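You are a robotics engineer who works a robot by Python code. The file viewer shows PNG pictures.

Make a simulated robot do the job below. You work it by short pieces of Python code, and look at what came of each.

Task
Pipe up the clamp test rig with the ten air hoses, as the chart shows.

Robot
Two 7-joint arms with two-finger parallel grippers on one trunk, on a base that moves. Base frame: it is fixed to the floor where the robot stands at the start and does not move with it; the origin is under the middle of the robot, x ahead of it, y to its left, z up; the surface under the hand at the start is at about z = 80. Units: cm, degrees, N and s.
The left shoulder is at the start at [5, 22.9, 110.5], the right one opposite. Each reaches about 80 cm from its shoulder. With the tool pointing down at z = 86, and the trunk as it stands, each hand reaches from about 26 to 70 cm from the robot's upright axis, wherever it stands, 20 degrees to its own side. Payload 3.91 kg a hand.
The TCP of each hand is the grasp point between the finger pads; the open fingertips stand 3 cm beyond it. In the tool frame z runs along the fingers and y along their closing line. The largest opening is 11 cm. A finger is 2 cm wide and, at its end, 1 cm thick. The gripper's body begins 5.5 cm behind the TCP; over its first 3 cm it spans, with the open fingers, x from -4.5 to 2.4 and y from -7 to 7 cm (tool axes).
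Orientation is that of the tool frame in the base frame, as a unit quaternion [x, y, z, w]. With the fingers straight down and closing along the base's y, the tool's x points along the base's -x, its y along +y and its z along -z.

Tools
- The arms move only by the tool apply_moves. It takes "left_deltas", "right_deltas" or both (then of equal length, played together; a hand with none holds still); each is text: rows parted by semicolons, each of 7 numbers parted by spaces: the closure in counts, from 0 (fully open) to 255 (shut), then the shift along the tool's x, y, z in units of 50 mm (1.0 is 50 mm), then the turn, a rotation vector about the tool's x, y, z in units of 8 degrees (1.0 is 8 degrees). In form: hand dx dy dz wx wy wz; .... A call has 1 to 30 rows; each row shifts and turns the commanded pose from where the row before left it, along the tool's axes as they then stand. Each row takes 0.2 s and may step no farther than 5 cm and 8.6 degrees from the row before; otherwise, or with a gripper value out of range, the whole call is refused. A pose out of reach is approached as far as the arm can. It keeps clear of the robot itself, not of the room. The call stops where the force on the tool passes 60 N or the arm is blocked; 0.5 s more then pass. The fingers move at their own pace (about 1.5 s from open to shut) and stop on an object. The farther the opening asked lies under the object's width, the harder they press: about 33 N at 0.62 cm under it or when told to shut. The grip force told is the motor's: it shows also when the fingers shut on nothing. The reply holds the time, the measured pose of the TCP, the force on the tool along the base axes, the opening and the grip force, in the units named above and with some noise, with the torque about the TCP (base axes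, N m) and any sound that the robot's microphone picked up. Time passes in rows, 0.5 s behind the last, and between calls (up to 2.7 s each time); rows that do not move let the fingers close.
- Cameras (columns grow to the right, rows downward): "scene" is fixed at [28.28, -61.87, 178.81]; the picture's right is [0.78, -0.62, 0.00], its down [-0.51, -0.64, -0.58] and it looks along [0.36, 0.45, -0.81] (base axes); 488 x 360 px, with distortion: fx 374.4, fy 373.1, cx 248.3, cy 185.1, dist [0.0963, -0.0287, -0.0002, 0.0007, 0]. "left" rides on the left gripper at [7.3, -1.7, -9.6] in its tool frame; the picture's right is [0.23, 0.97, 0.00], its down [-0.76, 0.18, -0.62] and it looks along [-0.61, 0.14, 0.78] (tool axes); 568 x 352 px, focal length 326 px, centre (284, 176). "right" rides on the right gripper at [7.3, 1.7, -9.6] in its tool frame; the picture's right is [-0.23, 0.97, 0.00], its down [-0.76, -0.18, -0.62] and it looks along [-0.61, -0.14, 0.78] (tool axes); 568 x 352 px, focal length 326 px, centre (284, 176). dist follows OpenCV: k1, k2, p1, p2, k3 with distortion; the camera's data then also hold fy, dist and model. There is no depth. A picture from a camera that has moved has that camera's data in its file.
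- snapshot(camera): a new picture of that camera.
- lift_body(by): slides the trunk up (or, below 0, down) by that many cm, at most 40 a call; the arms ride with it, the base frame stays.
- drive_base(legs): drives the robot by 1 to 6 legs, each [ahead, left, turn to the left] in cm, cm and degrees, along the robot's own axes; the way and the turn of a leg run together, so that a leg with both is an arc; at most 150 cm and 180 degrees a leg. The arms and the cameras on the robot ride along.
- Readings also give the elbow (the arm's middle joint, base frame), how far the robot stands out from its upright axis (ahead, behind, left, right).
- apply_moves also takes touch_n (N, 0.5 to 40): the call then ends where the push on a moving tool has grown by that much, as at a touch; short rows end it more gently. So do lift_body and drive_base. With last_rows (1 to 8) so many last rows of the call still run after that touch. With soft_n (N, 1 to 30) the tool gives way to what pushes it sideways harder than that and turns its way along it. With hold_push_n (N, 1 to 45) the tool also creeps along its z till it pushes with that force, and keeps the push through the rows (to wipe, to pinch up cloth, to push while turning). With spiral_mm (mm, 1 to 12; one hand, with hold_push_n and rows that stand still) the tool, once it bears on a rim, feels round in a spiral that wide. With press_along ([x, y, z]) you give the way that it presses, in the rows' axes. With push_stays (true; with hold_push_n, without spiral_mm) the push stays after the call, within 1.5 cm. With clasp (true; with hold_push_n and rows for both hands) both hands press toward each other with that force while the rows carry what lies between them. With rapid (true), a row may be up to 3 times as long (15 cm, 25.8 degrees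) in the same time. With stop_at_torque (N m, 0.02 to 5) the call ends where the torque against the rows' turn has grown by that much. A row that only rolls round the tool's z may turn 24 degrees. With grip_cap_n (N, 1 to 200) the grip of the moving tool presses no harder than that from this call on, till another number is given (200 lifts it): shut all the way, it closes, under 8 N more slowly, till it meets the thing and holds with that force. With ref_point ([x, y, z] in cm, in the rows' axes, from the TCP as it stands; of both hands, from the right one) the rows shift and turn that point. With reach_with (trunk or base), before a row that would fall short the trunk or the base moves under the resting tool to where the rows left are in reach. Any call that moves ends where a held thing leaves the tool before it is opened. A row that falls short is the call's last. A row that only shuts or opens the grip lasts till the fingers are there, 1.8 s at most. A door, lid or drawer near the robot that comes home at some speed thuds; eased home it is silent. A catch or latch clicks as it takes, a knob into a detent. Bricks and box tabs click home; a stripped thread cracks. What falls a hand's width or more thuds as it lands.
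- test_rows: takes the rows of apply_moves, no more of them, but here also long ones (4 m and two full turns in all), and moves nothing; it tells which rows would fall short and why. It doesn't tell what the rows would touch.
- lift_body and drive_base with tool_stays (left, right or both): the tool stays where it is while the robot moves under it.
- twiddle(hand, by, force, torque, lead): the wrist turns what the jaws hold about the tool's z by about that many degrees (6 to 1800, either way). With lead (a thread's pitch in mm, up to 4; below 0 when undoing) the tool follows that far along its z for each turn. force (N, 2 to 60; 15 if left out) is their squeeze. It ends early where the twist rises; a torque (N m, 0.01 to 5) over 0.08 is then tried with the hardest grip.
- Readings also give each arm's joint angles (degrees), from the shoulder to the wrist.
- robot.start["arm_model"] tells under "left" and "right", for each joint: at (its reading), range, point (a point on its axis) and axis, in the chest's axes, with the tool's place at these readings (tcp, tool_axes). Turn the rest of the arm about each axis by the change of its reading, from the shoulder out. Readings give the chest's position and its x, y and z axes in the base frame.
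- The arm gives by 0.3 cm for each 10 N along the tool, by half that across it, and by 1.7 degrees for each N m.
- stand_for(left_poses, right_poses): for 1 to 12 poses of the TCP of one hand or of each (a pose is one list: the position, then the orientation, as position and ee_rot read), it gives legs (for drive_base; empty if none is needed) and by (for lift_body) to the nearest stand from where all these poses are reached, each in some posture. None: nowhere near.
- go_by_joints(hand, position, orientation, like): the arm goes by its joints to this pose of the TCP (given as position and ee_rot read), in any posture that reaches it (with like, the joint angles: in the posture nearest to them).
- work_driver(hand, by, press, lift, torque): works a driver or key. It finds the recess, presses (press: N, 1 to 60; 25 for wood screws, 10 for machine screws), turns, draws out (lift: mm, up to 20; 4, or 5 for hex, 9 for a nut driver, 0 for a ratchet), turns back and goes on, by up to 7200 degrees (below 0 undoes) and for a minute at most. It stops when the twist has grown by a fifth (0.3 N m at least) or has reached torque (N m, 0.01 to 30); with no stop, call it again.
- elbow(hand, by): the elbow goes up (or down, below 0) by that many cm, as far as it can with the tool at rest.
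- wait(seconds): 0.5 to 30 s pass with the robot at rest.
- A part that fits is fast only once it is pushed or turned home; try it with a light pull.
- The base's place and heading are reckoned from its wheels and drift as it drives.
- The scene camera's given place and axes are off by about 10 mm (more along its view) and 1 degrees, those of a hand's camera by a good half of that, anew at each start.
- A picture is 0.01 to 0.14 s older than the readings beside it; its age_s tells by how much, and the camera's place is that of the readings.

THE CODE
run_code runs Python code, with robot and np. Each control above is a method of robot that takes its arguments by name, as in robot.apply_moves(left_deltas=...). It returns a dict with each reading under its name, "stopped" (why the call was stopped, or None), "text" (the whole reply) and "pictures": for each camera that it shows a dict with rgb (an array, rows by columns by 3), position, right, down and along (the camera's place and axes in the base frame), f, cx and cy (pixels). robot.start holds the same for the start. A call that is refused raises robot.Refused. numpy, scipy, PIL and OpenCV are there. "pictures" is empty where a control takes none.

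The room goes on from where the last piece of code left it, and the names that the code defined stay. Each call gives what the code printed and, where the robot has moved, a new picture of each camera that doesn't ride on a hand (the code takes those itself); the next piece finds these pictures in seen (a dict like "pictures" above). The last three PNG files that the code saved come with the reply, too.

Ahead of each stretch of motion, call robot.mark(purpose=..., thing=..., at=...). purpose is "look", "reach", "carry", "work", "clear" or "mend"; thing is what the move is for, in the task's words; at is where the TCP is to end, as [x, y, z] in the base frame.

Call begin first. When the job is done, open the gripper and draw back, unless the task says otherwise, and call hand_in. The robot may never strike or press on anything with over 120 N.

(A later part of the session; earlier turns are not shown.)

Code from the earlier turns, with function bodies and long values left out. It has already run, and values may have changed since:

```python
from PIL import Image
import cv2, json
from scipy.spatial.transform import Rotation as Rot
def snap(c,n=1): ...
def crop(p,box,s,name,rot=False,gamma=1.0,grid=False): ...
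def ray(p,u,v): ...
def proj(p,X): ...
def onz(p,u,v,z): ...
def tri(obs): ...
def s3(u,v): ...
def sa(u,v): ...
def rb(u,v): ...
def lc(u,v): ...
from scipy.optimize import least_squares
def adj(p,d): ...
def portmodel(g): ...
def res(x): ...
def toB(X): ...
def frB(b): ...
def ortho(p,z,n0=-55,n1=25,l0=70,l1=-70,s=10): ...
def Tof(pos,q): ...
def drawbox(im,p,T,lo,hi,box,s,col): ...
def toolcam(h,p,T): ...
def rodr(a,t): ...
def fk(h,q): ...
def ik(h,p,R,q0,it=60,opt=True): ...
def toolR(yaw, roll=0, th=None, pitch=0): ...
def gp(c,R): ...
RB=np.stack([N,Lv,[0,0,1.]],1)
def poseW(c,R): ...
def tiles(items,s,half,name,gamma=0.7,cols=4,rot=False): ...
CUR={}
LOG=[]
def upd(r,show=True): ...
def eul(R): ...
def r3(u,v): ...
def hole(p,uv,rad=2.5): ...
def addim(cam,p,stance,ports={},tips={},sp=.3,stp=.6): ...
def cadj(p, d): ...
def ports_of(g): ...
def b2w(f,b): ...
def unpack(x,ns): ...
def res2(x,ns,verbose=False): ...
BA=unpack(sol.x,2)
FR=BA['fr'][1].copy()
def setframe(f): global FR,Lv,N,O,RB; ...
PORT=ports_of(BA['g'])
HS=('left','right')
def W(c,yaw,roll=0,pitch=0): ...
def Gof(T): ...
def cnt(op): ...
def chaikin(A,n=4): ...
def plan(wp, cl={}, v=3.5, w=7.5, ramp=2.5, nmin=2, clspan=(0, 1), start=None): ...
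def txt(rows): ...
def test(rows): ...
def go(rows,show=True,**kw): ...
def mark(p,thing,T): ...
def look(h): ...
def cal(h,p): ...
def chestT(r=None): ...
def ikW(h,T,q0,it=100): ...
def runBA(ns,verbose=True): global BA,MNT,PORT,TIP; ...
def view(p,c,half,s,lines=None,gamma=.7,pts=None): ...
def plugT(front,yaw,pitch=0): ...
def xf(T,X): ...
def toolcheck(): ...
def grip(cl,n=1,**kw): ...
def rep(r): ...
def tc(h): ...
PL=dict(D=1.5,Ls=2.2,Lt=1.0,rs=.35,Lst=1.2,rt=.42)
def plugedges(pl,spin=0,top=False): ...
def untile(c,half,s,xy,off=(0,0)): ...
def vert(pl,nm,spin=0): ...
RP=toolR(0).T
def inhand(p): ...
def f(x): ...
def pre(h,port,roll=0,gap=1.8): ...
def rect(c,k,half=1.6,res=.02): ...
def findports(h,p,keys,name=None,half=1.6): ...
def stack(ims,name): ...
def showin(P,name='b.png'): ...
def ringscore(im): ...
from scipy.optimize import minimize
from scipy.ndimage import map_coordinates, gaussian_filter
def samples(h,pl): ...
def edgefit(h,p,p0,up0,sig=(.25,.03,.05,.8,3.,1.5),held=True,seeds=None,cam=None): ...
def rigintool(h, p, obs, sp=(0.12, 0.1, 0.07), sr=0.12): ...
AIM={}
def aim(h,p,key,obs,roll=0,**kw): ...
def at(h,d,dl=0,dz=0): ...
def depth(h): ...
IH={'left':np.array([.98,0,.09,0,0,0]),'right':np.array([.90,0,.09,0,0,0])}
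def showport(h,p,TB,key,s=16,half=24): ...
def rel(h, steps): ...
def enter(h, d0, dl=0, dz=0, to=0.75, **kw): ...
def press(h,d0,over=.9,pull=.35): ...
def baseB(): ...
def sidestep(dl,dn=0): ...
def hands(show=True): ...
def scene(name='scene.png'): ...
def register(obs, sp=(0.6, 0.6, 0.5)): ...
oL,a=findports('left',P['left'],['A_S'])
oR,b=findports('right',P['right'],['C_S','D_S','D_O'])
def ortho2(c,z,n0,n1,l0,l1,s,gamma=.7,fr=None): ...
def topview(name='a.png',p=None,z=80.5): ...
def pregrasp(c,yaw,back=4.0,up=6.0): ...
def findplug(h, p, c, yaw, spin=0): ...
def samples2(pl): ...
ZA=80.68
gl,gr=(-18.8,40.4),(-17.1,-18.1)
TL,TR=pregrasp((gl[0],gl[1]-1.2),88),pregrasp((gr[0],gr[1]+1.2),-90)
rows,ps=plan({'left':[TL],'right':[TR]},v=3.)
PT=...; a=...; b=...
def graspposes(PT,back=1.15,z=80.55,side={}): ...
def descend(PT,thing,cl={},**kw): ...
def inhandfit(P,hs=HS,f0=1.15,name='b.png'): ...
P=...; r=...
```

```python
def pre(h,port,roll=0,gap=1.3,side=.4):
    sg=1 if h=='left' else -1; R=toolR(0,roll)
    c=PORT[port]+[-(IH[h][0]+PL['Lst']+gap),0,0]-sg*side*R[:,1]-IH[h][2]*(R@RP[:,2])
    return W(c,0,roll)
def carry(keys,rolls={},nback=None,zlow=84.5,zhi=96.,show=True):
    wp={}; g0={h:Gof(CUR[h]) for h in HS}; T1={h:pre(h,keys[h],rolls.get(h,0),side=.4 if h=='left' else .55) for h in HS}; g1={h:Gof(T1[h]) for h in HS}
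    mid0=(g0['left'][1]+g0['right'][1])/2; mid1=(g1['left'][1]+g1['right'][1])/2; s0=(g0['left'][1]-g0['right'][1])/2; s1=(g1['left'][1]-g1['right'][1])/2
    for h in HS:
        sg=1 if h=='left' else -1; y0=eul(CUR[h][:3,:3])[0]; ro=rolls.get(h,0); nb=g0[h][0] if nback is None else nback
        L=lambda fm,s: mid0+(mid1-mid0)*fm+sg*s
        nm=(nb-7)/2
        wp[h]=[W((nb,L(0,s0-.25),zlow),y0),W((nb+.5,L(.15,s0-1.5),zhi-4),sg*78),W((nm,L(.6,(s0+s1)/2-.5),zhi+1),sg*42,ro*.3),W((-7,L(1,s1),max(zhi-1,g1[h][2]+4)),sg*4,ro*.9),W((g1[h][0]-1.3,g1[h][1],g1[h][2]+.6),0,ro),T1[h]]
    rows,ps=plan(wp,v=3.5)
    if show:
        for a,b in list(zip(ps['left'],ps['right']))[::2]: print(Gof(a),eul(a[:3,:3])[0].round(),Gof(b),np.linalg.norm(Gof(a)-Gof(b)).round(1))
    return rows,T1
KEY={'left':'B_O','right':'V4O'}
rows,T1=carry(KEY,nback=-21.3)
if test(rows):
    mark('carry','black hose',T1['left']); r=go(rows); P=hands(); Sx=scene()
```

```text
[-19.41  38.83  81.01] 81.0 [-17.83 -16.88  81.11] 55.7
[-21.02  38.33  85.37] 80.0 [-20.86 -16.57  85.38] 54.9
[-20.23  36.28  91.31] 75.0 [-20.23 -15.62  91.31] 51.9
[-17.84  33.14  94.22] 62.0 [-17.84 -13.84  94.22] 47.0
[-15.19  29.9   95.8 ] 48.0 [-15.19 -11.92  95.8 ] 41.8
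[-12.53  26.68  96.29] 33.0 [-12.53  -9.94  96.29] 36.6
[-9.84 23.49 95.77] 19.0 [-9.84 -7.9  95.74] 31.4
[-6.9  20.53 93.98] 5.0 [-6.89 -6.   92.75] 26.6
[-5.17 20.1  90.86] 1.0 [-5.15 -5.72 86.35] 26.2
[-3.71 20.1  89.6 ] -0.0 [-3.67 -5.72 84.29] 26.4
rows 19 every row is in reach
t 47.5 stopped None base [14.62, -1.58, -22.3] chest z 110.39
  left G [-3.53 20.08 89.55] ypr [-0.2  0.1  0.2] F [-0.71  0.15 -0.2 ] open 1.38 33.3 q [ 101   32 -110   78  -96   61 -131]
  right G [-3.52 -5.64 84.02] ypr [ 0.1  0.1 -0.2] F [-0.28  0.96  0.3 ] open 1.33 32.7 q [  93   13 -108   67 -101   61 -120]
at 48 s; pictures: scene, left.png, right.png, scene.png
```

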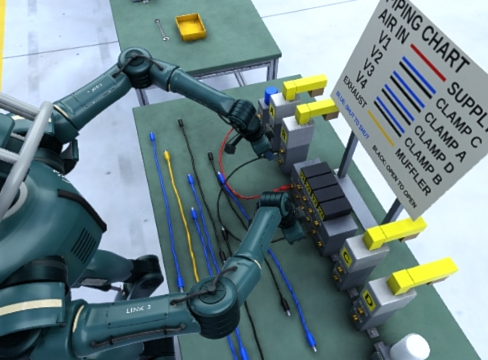

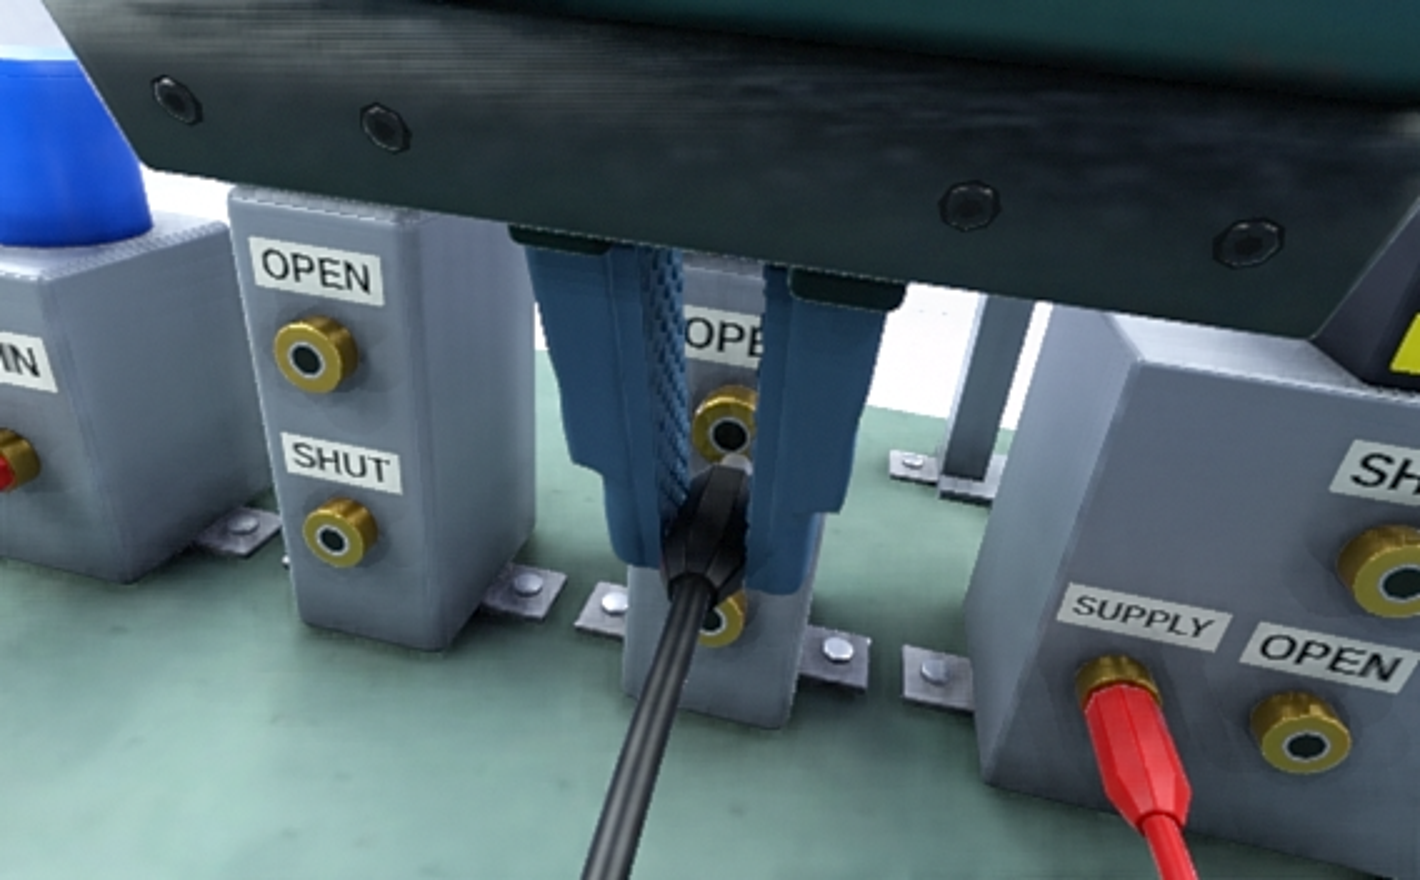

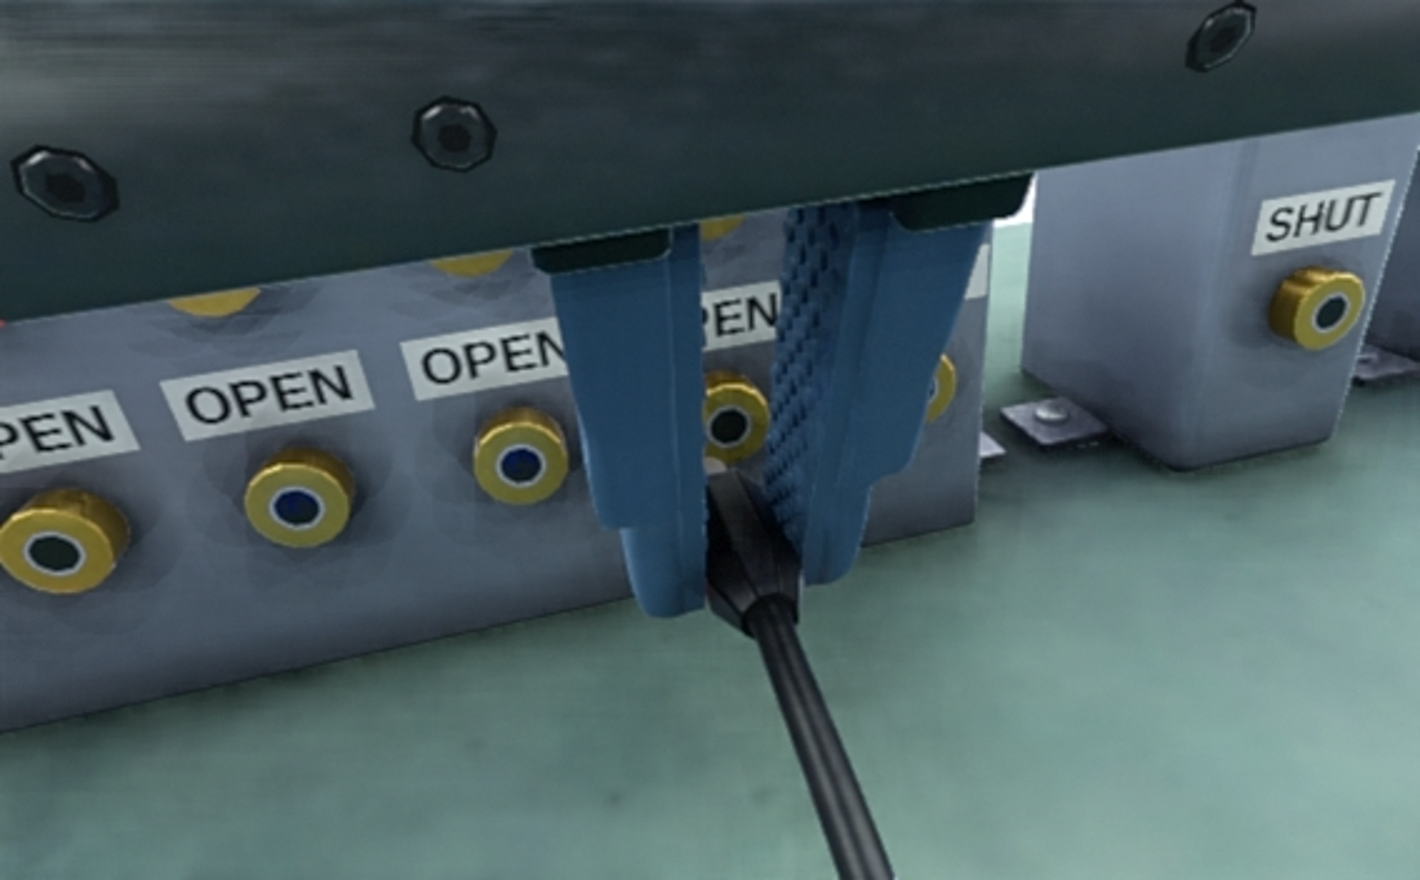

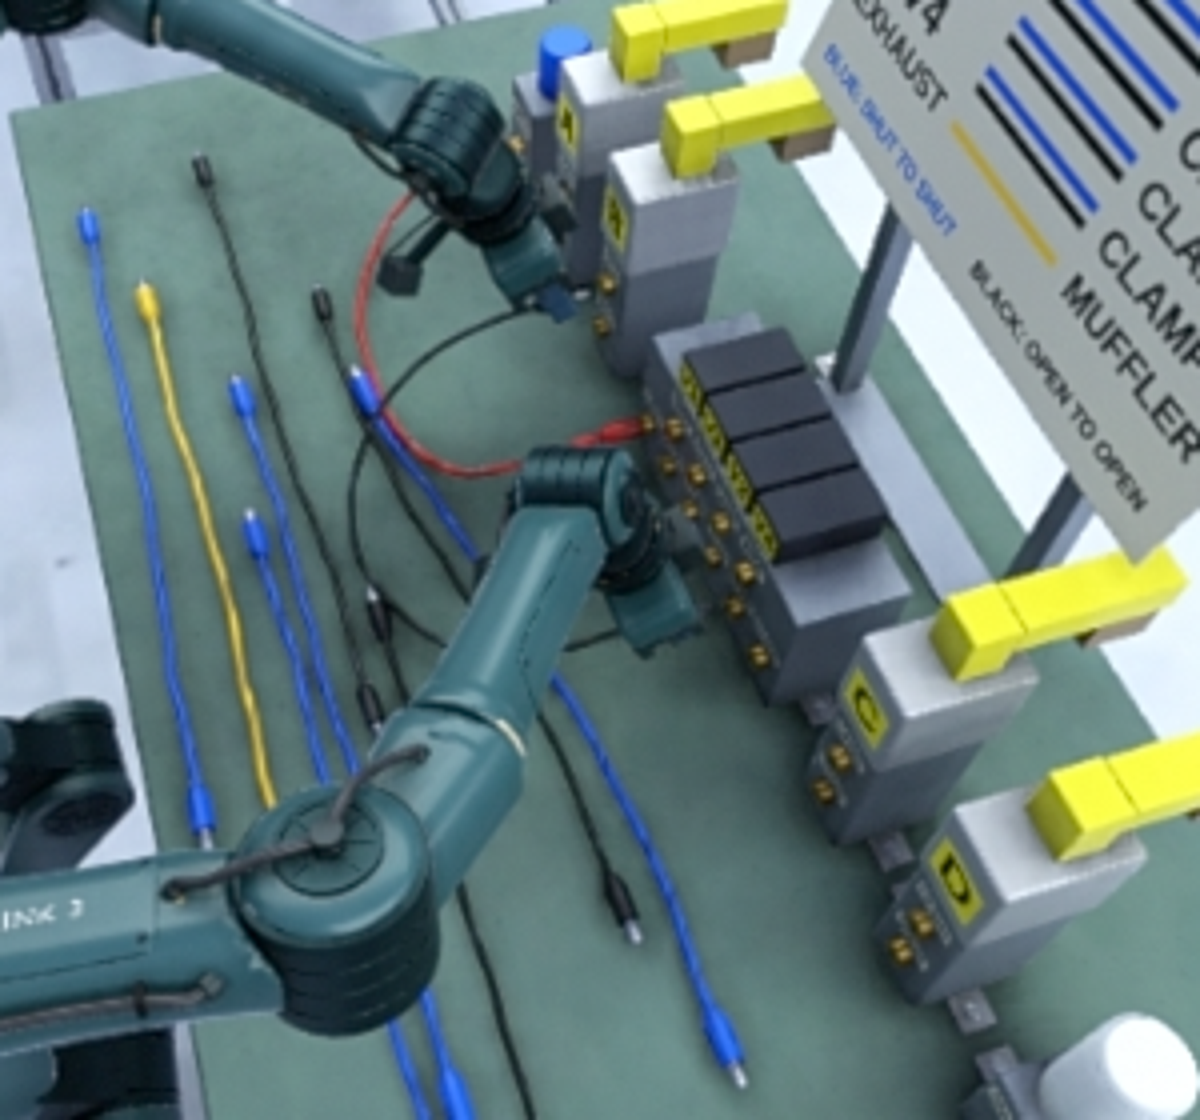

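```python
def measure(h,key,others,roll=0,p=None,minscore=45):
    p=p or look(h); o,im=findports(h,p,[key]+others)
    c=cal(h,p); o={k:v for k,v in o.items() if ringscore(rect(c,k))[30:-30,30:-30].max()>minscore}
    aim(h,p,key,o,roll,sp=(.2,.2,.1))
    ov=showport(h,p,np.linalg.inv(CUR[h])@AIM[h]['TW'],key,8,20)
    return np.hstack([np.pad(ov,((0,im.shape[0]-ov.shape[0]),(0,0),(0,0))),im]),o
a,oL=measure('left','B_O',['A_O','A_S','V1O'],p=P['left']); b,oR=measure('right','V4O',['V3O','V2O','V1O','C_S'],p=P['right'])
stack([a,b],'a.png'); showin(P)
```

```text
left B_O offset l,z [-0.02  0.04] score 61
  left A_O offset l,z [-0.06  0.06] score 126
  left A_S offset l,z [-0.06  0.06] score 120
  left V1O offset l,z [0.   0.04] score 86
  left fit [-0.04  0.01 -0.02  0.    0.03 -0.03] res px [-0.1  0.   0.  -0.1  0.1  0.1  0.   0. ]
  left B_O tip from port (n,l,z) [-1.19 -0.39 -0.04] axis [ 1.    0.   -0.01]
  right V4O offset l,z [-0.02 -0.04] score 58
  right V3O offset l,z [-0.02 -0.04] score 104
  right V2O offset l,z [ 0.   -0.04] score 105
  right V1O offset l,z [ 0.04 -0.06] score 114
  right C_S offset l,z [ 0.14 -0.02] score 95
  right fit [-0.01  0.09  0.04 -0.06 -0.3   0.06] res px [ 0.4 -0.   0.3 -0.1  0.  -0.1 -0.3  0.2 -0.4  0. ]
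  right V4O tip from port (n,l,z) [-1.14  0.74 -0.26] axis [ 1.    0.   -0.01]
at 48 s; pictures: a.png, b.png
```

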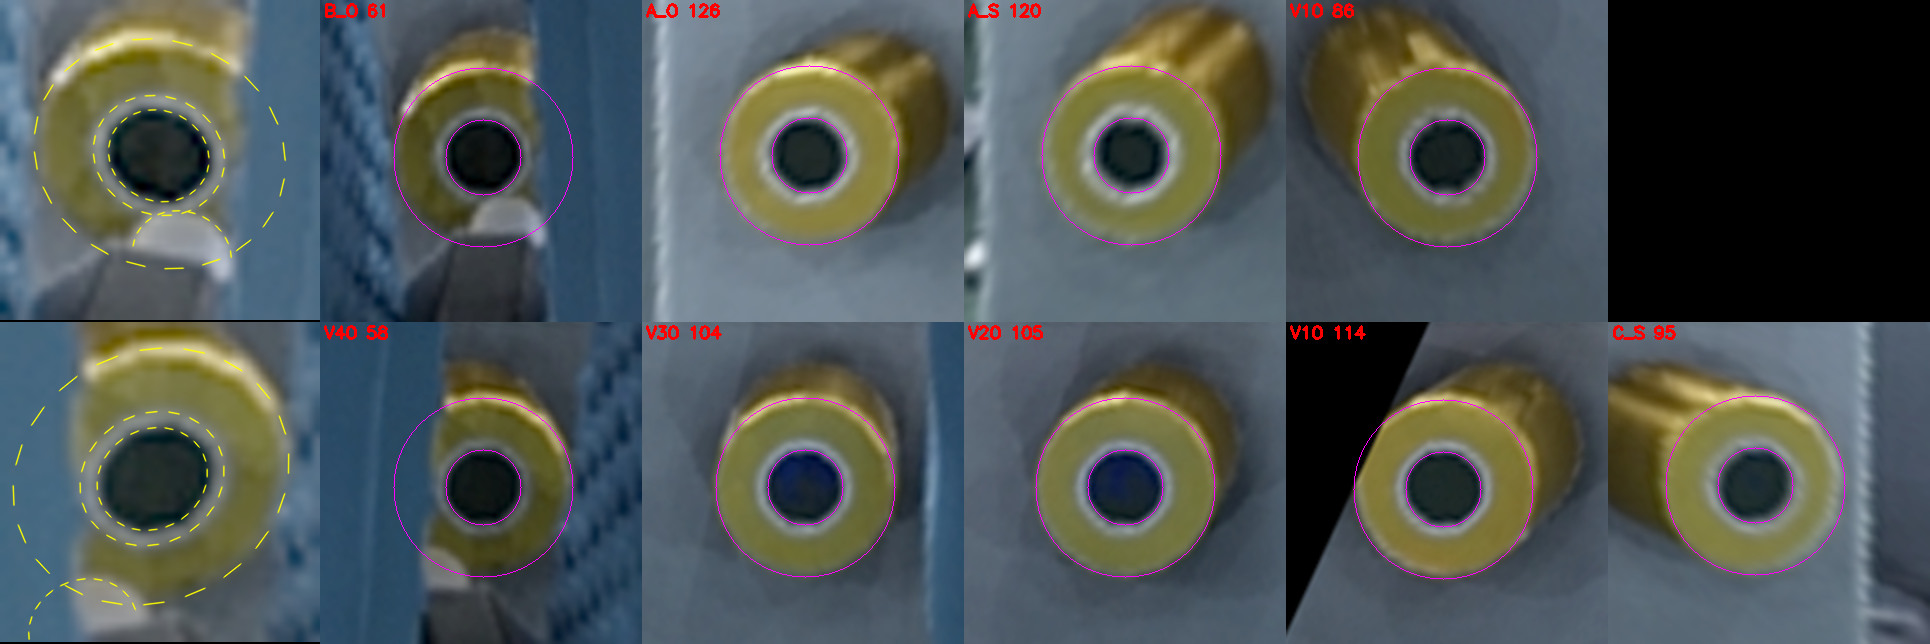

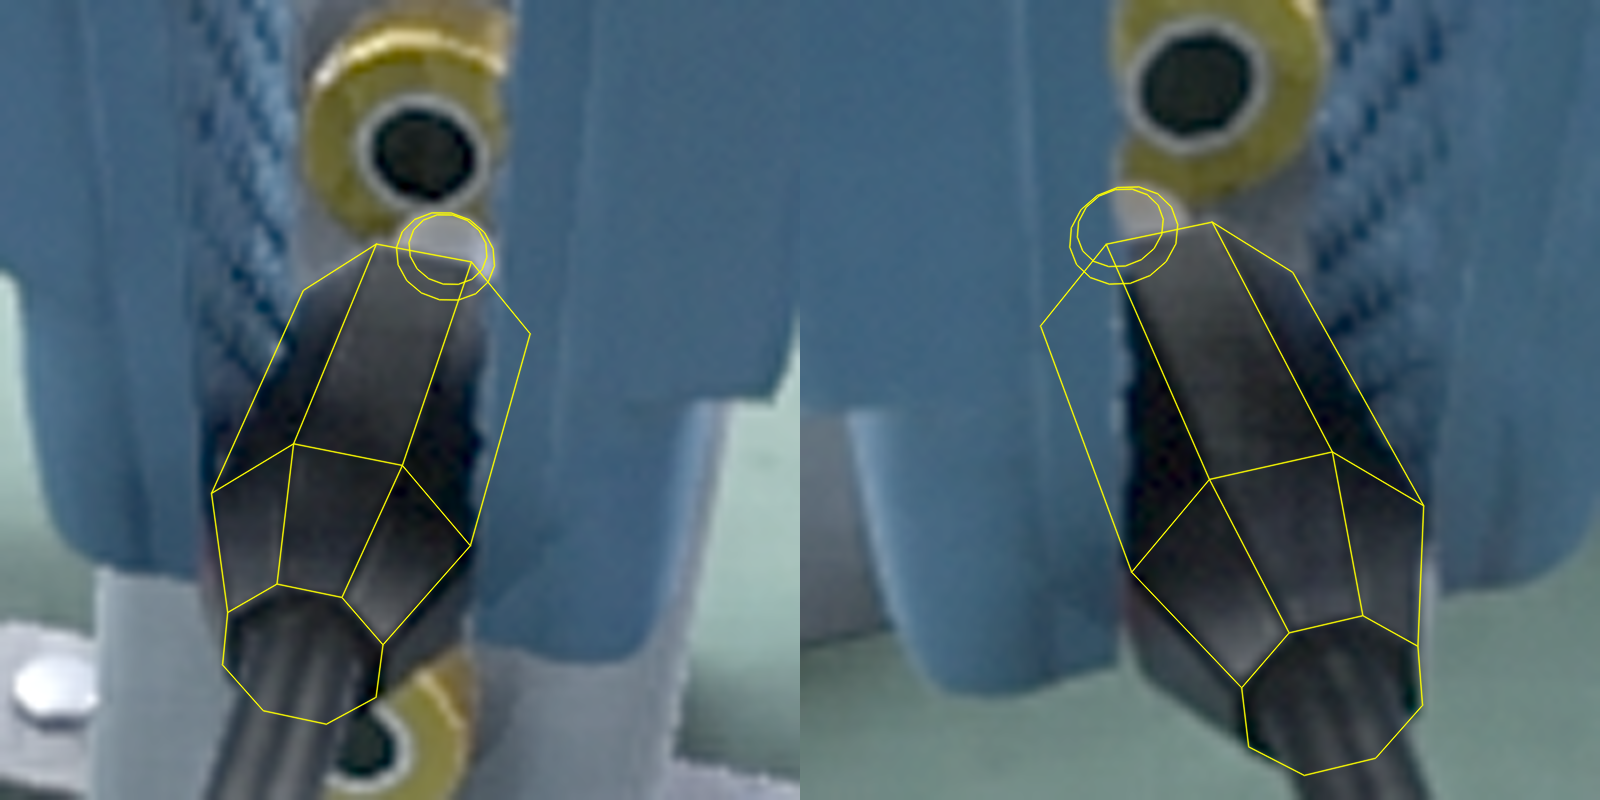

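```python
def enter2(h,dz=0.02,dl=0):
    d0=depth(h)[0]; d1=min(-.3,max(d0+.2,d0*.4))
    rows,ps=plan({h:[at(h,d1,dl,dz)]},v=.45,ramp=0,nmin=2)
    rows2,ps=plan({h:[at(h,.75,dl,dz)]},v=.27,ramp=0,start={h:at(h,d1,dl,dz)})
    r=go({h:rows[h]+rows2[h]},touch_n=7); print('  depth',depth(h)); return r
def plug(h,thing,**kw):
    mark('work',thing,at(h,1.25)); r=enter2(h,**kw)
    d=.75
    if r['stopped']:
        d=depth(h)[0]
        if d<.45: print('stopped at the rim'); return False
    if not press(h,d): return False
    return True
def release(h,thing,op=2.5):
    mark('clear',thing,CUR[h]); return grip({h:cnt(op)},show=False)
def both(thing,KEY,oth,rolls={},first='left',op={}):
    ims=[]
    for h in (HS if first=='left' else HS[::-1]):
        im,o=measure(h,KEY[h],oth[h],rolls.get(h,0)); ims.append(im); stack(ims,'a.png')
        if KEY[h] not in o and len(o)<2: print('port not seen'); return False
        if not plug(h,thing): showin({h:look(h)}); return False
        release(h,thing,op.get(h,2.5))
    P=hands(False); Image.fromarray(np.hstack([view(P[h],proj(tc(h),[0,0,2.2]),70,5,gamma=.6) for h in HS])).save('b.png'); return True
ok=both('black hose',KEY,{'left':['A_O','A_S','V1O'],'right':['V3O','V2O','V1O']}); print(ok)
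```

```text
left B_O offset l,z [-0.02  0.04] score 58
  left A_O offset l,z [-0.06  0.06] score 121
  left A_S offset l,z [-0.06  0.06] score 115
  left V1O offset l,z [0.   0.04] score 83
  left fit [-0.04  0.01 -0.02  0.    0.03 -0.03] res px [-0.1  0.   0.  -0.1  0.1  0.1  0.   0. ]
  left B_O tip from port (n,l,z) [-1.19 -0.39 -0.04] axis [ 1.    0.   -0.01]
t 49.3 stopped None base [14.62, -1.58, -22.3] chest z 110.4
  left G [-1.74 20.49 89.68] ypr [-0.1 -0.4 -0.1] F [-4.12  0.06  1.3 ] open 1.37 33.4 q [ 100   30 -109   71  -94   62 -136]
  right G [-3.62 -5.58 84.19] ypr [ 0.1 -0.  -0.1] F [ 0.   -0.54 -0.6 ] open 1.33 33.5 q [  93   13 -108   67 -102   61 -120]
  depth [0.6  0.02 0.07]
t 51.6 stopped None base [14.64, -1.59, -22.3] chest z 110.39
  left G [-1.15 20.44 89.7 ] ypr [-0.2  0.4  0. ] F [ 7.32 -0.49 -1.8 ] open 1.37 33.0 q [  99   29 -109   70  -94   61 -136]
  right G [-3.59 -5.49 84.13] ypr [ 0.1 -0.  -0.1] F [ 0.67  0.49 -0.2 ] open 1.33 32.3 q [  93   13 -108   67 -102   61 -120]
   ['heard: snap']
  depth [ 1.19 -0.03  0.12] latched True
  right V4O offset l,z [-0.02 -0.04] score 58
  right V3O offset l,z [-0.02 -0.04] score 110
  right V2O offset l,z [ 0.   -0.04] score 109
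  right V1O offset l,z [ 0.02 -0.06] score 116
  right fit [ 0.04  0.02  0.02 -0.   -0.01  0.05] res px [-0.1  0.   0.1 -0.1 -0.  -0.1 -0.   0.2]
  right V4O tip from port (n,l,z) [-1.09  0.7  -0.26] axis [ 1.    0.01 -0.01]
t 55.1 stopped None base [14.62, -1.58, -22.3] chest z 110.39
  left G [-1.18 20.43 89.73] ypr [-0.2  0.4  0.2] F [-0.76 -0.52  0.5 ] open 2.47 0.0 q [  99   29 -109   70  -94   61 -136]
  right G [-1.89 -6.29 84.35] ypr [ 0.2 -0.2 -0.1] F [-3.16  1.42 -1.  ] open 1.33 33.2 q [  92   12 -107   61  -99   61 -126]
  depth [ 0.67 -0.1  -0.09]
t 57.4 stopped None base [14.64, -1.58, -22.3] chest z 110.41
  left G [-0.97 20.44 89.73] ypr [-0.2  0.4  0.2] F [0.41 0.06 0.4 ] open 2.47 0.0 q [  99   29 -109   70  -94   61 -136]
  right G [-1.13 -6.35 84.38] ypr [ 0.1  0.7 -0.1] F [ 9.76  2.54 -2.2 ] open 1.33 32.6 q [  92   12 -107   60 -100   60 -126]
   ['heard: snap']
  depth [ 1.43 -0.18 -0.03] latched True
True
at 59 s; pictures: scene, a.png, b.png
```

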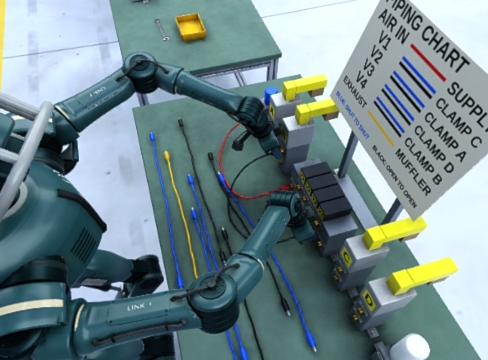

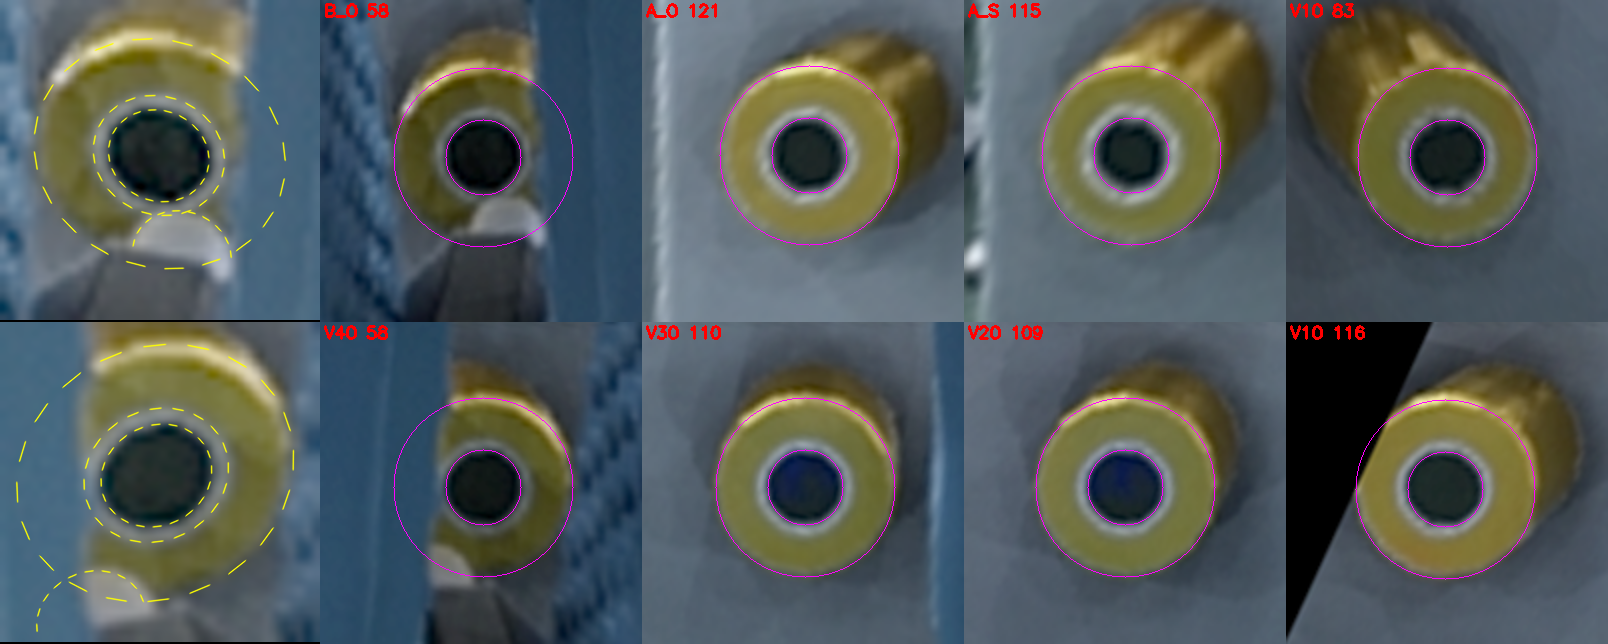

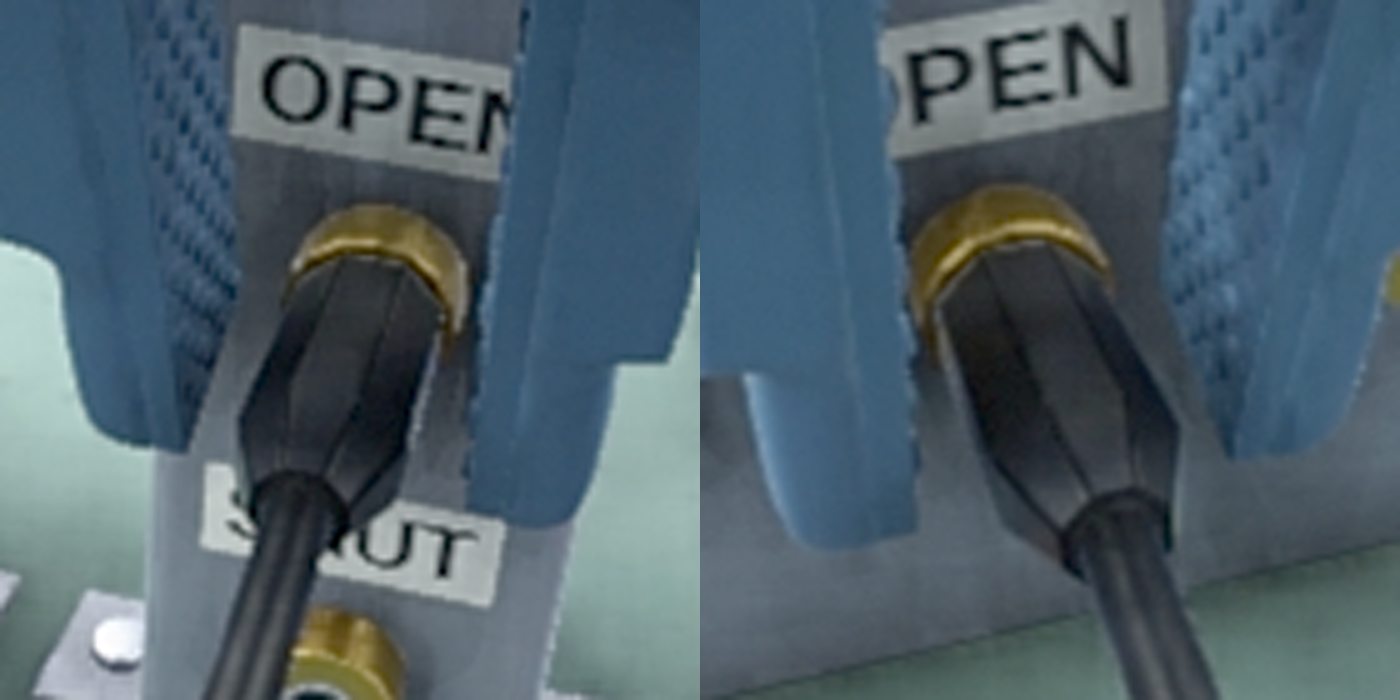

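```python
def retreat(targets,zhi=93.,cl=None,v=3.5,rolls={}):
    wp={}
    for h,T in targets.items():
        g0=Gof(CUR[h]); g1=Gof(T); y1=eul(T[:3,:3])[0]; ro=eul(CUR[h][:3,:3])[2]; zb=RB.T@CUR[h][:3,2]
        a=g0-4.8*zb+[.4,0,0]; zz=max(zhi,a[2]+1.5); 
        b=np.array([min(a[0]-3.5,g0[0]+.35*(g1[0]-g0[0])),a[1]+.2*(g1[1]-a[1]),zz]); c=np.array([b[0]+.8*(g1[0]-b[0]),a[1]+.85*(g1[1]-a[1]),max(g1[2]+3,zz-1.5)])
        wp[h]=[W(a,0,ro),W(b,.2*y1,ro*.6),W(c,.8*y1,ro*.1),T]
    return plan(wp,cl or {h:cnt(2.6) for h in targets},v=v,clspan=(.3,.9))[0]
def locate(g,yaws):
    P=hands(False); PT={}; ims=[]
    for h in g: PT[h],a=findplug(h,P[h],g[h],yaws[h]); ims.append(a)
    stack([np.hstack(ims)],'a.png')
    stack([np.hstack([np.array(crop(P[h],(84,0,484,260),2,'tmp.jpg',rot=True,gamma=.7)) for h in g])],'b.png')
    return P,PT
def preg(front,yaw,**kw):
    a=np.radians(yaw); return pregrasp((front[0]-1.2*np.cos(a),front[1]-1.2*np.sin(a)),yaw,**kw)
topview('c.png')
im=ortho2(cal('scene',look('scene')),80.7,-28,-12,42,12,40,fr=BA['fr'][0]); Image.fromarray(im).save('a.png')
```

```text
at 59 s; pictures: c.png, a.png
```

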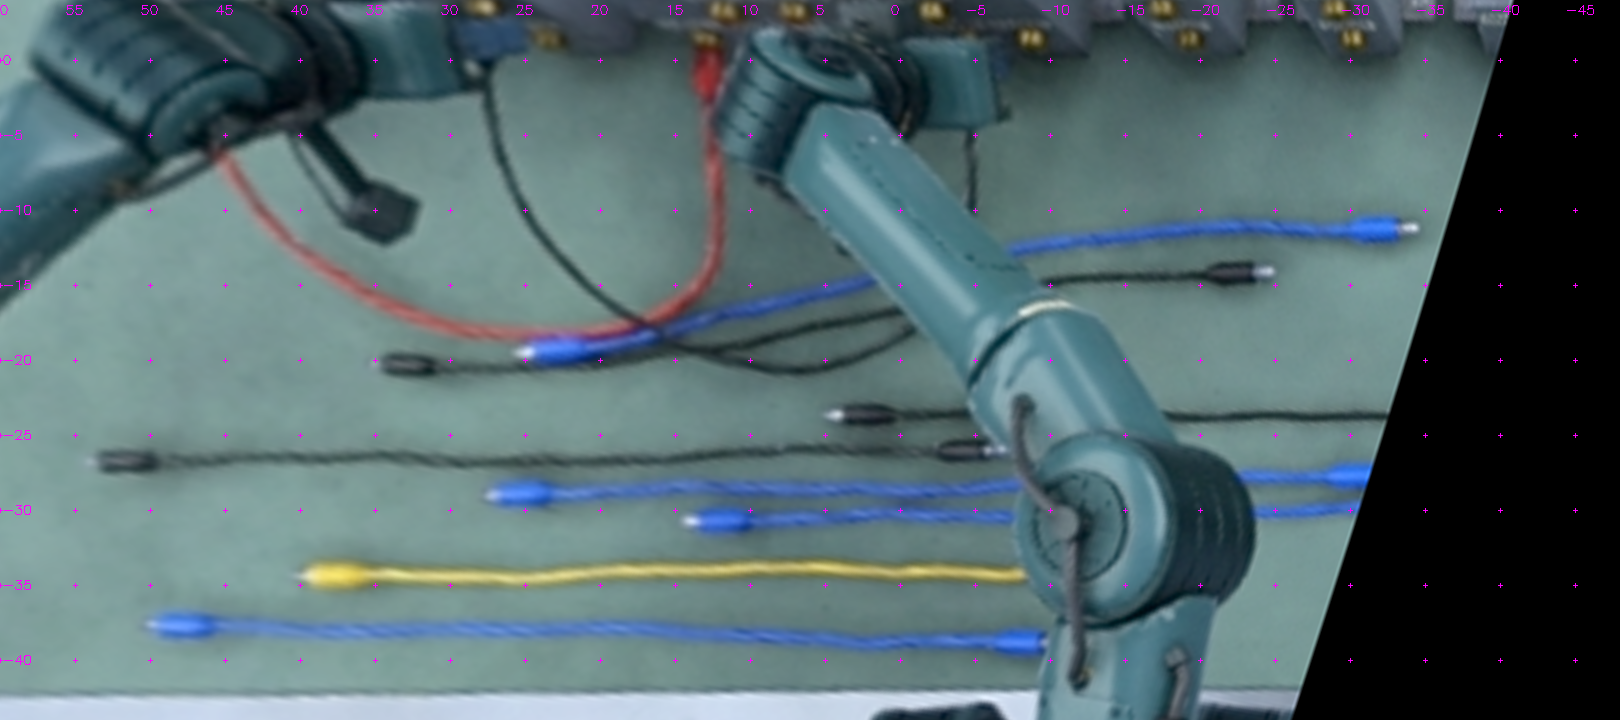

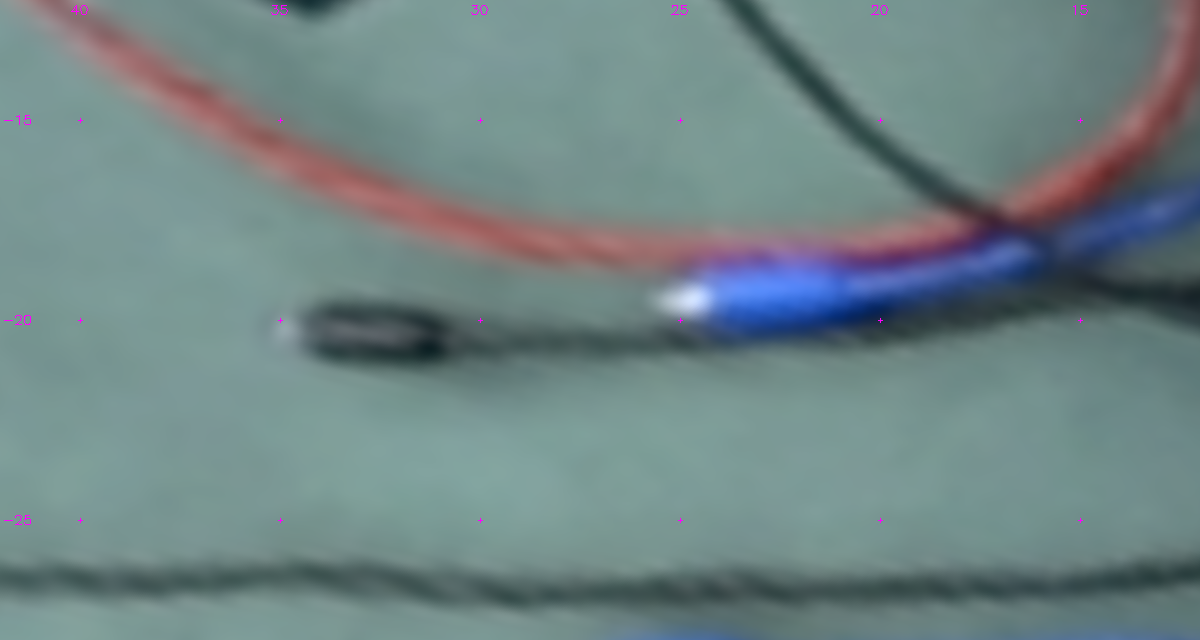

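```python
g={'left':(-19.9,34.1),'right':(-13.85,-24.0)}; yw={'left':86,'right':-88}
tg={h:preg(g[h],yw[h]) for h in HS}; rows=retreat(tg)
if test(rows):
    mark('reach','black hose',tg['left']); r=go(rows); P,PT=locate(g,yw)
```

```text
rows 16 every row is in reach
t 62.5 stopped None base [14.62, -1.58, -22.3] chest z 110.77
  left G [-20.6  28.9  86.8] ypr [86.4  0.  -0.4] F [-0.67 -0.49  0.5 ] open 2.55 0.1 q [ 105   41 -118  102  -96   91  -34]
  right G [-14.43 -18.79  86.88] ypr [-88.5   0.2   0.6] F [-0.21  0.24 -0.5 ] open 2.56 0.0 q [  99   22 -112   79  -92   93  -37]
  left plug front [-19.86  33.81  86.66  -1.82] score -150
  right plug front [-13.84 -23.61 -87.59  -1.54] score -149
at 62 s; pictures: scene, a.png, b.png
```

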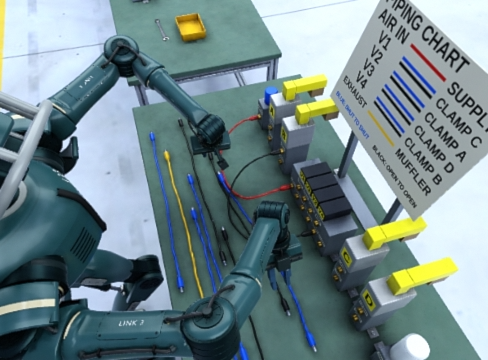

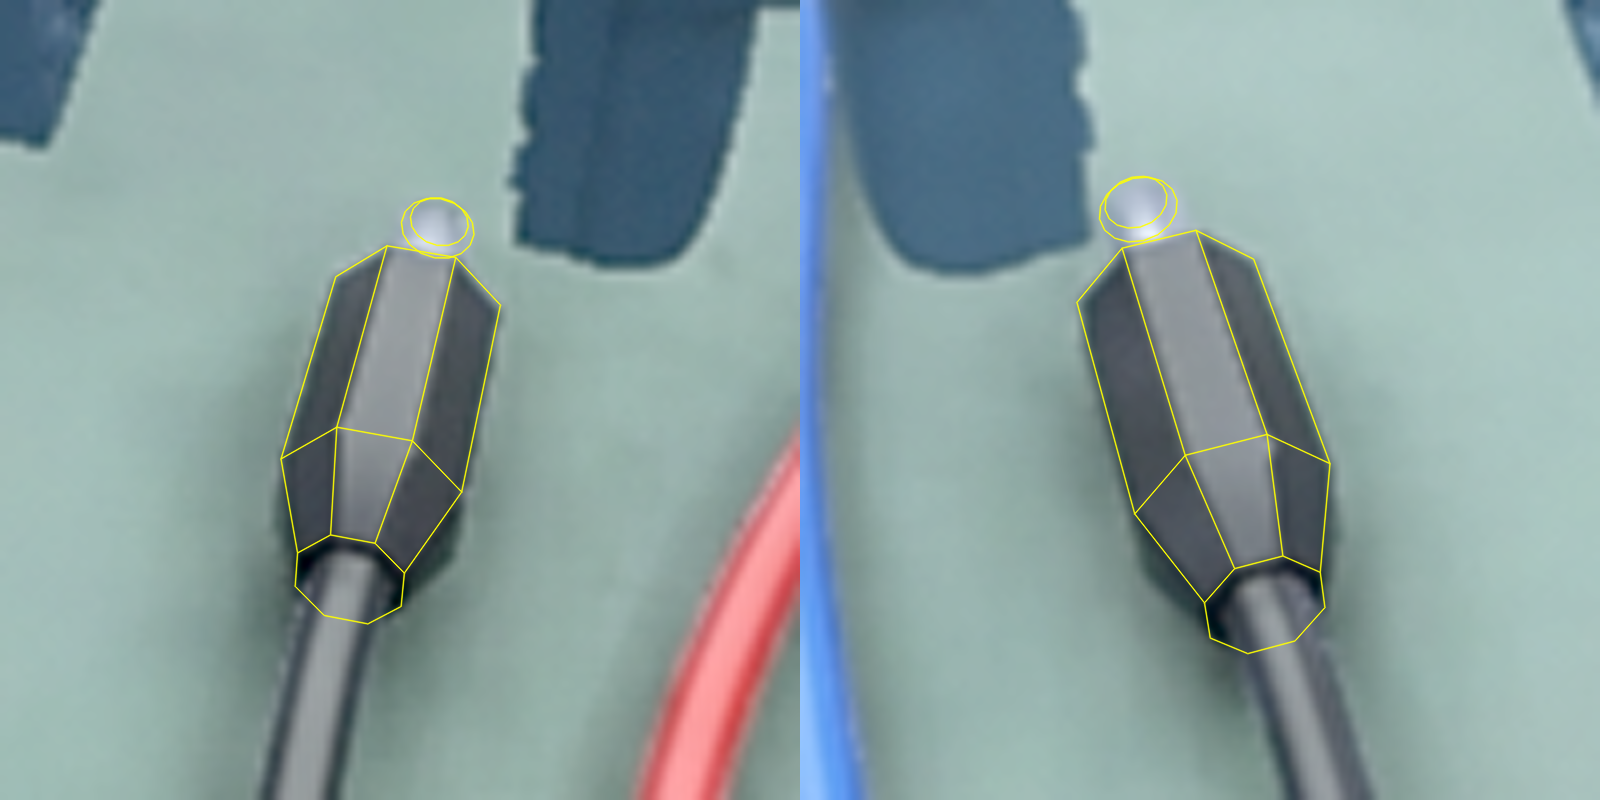

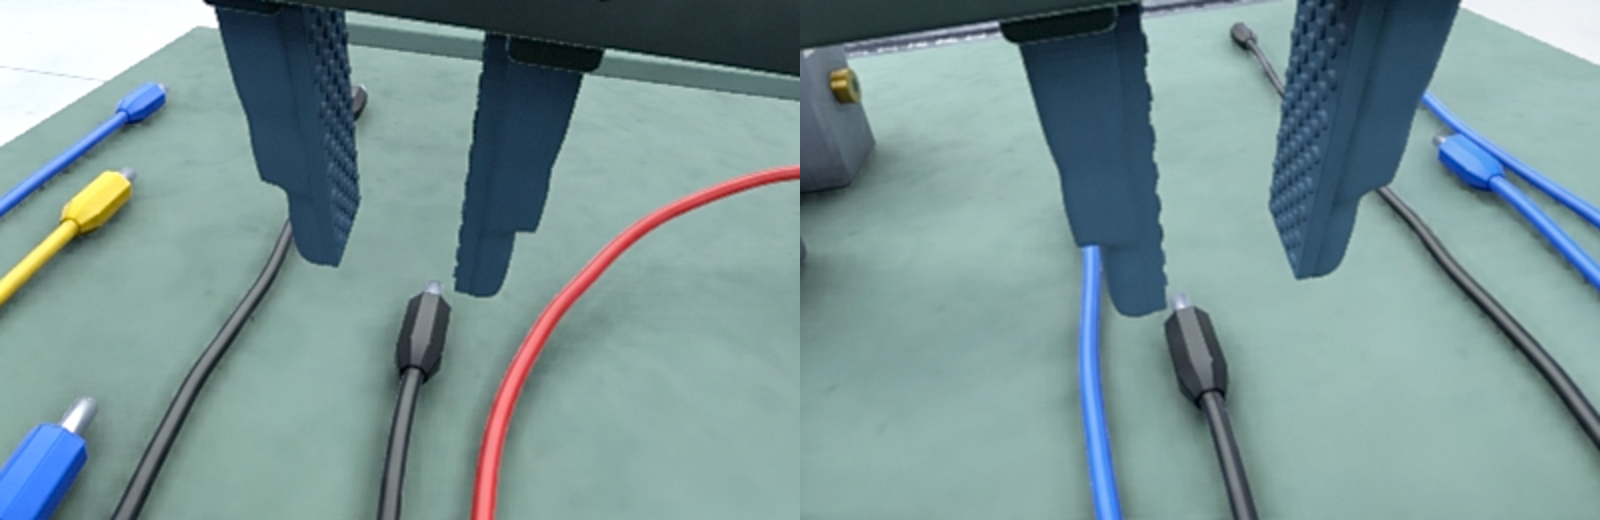

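```python
def pick(PT,thing,**kw):
    kw.setdefault('back',1.2)
    r=descend(PT,thing,**kw)
    if r and r['stopped'] is None and all(r[h+'_wrist_force'][2]<12 for h in PT):
        r=grip({h:255 for h in PT}); P=hands(False); inhandfit(P,list(PT)); return all(1.25<r[h+'_opening']<1.5 for h in PT)
print(pick(PT,'black hose'))
```

```text
rows 7 every row is in reach
t 64.2 stopped None base [14.62, -1.58, -22.3] chest z 110.78
  left G [-20.05  32.7   80.67] ypr [86.5 -0.1 -0.1] F [0.02 0.22 2.3 ] open 2.55 0.4 q [  99   44 -121   98 -102   83  -37]
  right G [-13.92 -22.3   80.57] ypr [-87.7  -0.1  -0.1] F [0.94 1.67 1.7 ] open 2.54 0.0 q [  93   26 -115   78  -97   86  -39]
t 64.7 stopped None base [14.62, -1.58, -22.3] chest z 110.7
  left G [-20.07  32.68  80.67] ypr [86.5 -0.1  0. ] F [-0.8  -0.43  3.8 ] open 1.37 33.6 q [  99   44 -121   98 -102   83  -37]
  right G [-14.11 -22.29  80.54] ypr [-87.7  -0.1  -0.1] F [-2.14  0.22  2.9 ] open 1.36 32.4 q [  93   26 -115   78  -97   86  -39]
  left in hand [ 1.19  0.01  0.06 -0.17 -0.8   2.  ] -171
  right in hand [ 1.29  0.01  0.09 -0.55  0.41  2.39] -133
True
at 65 s; pictures: scene, b.png
```

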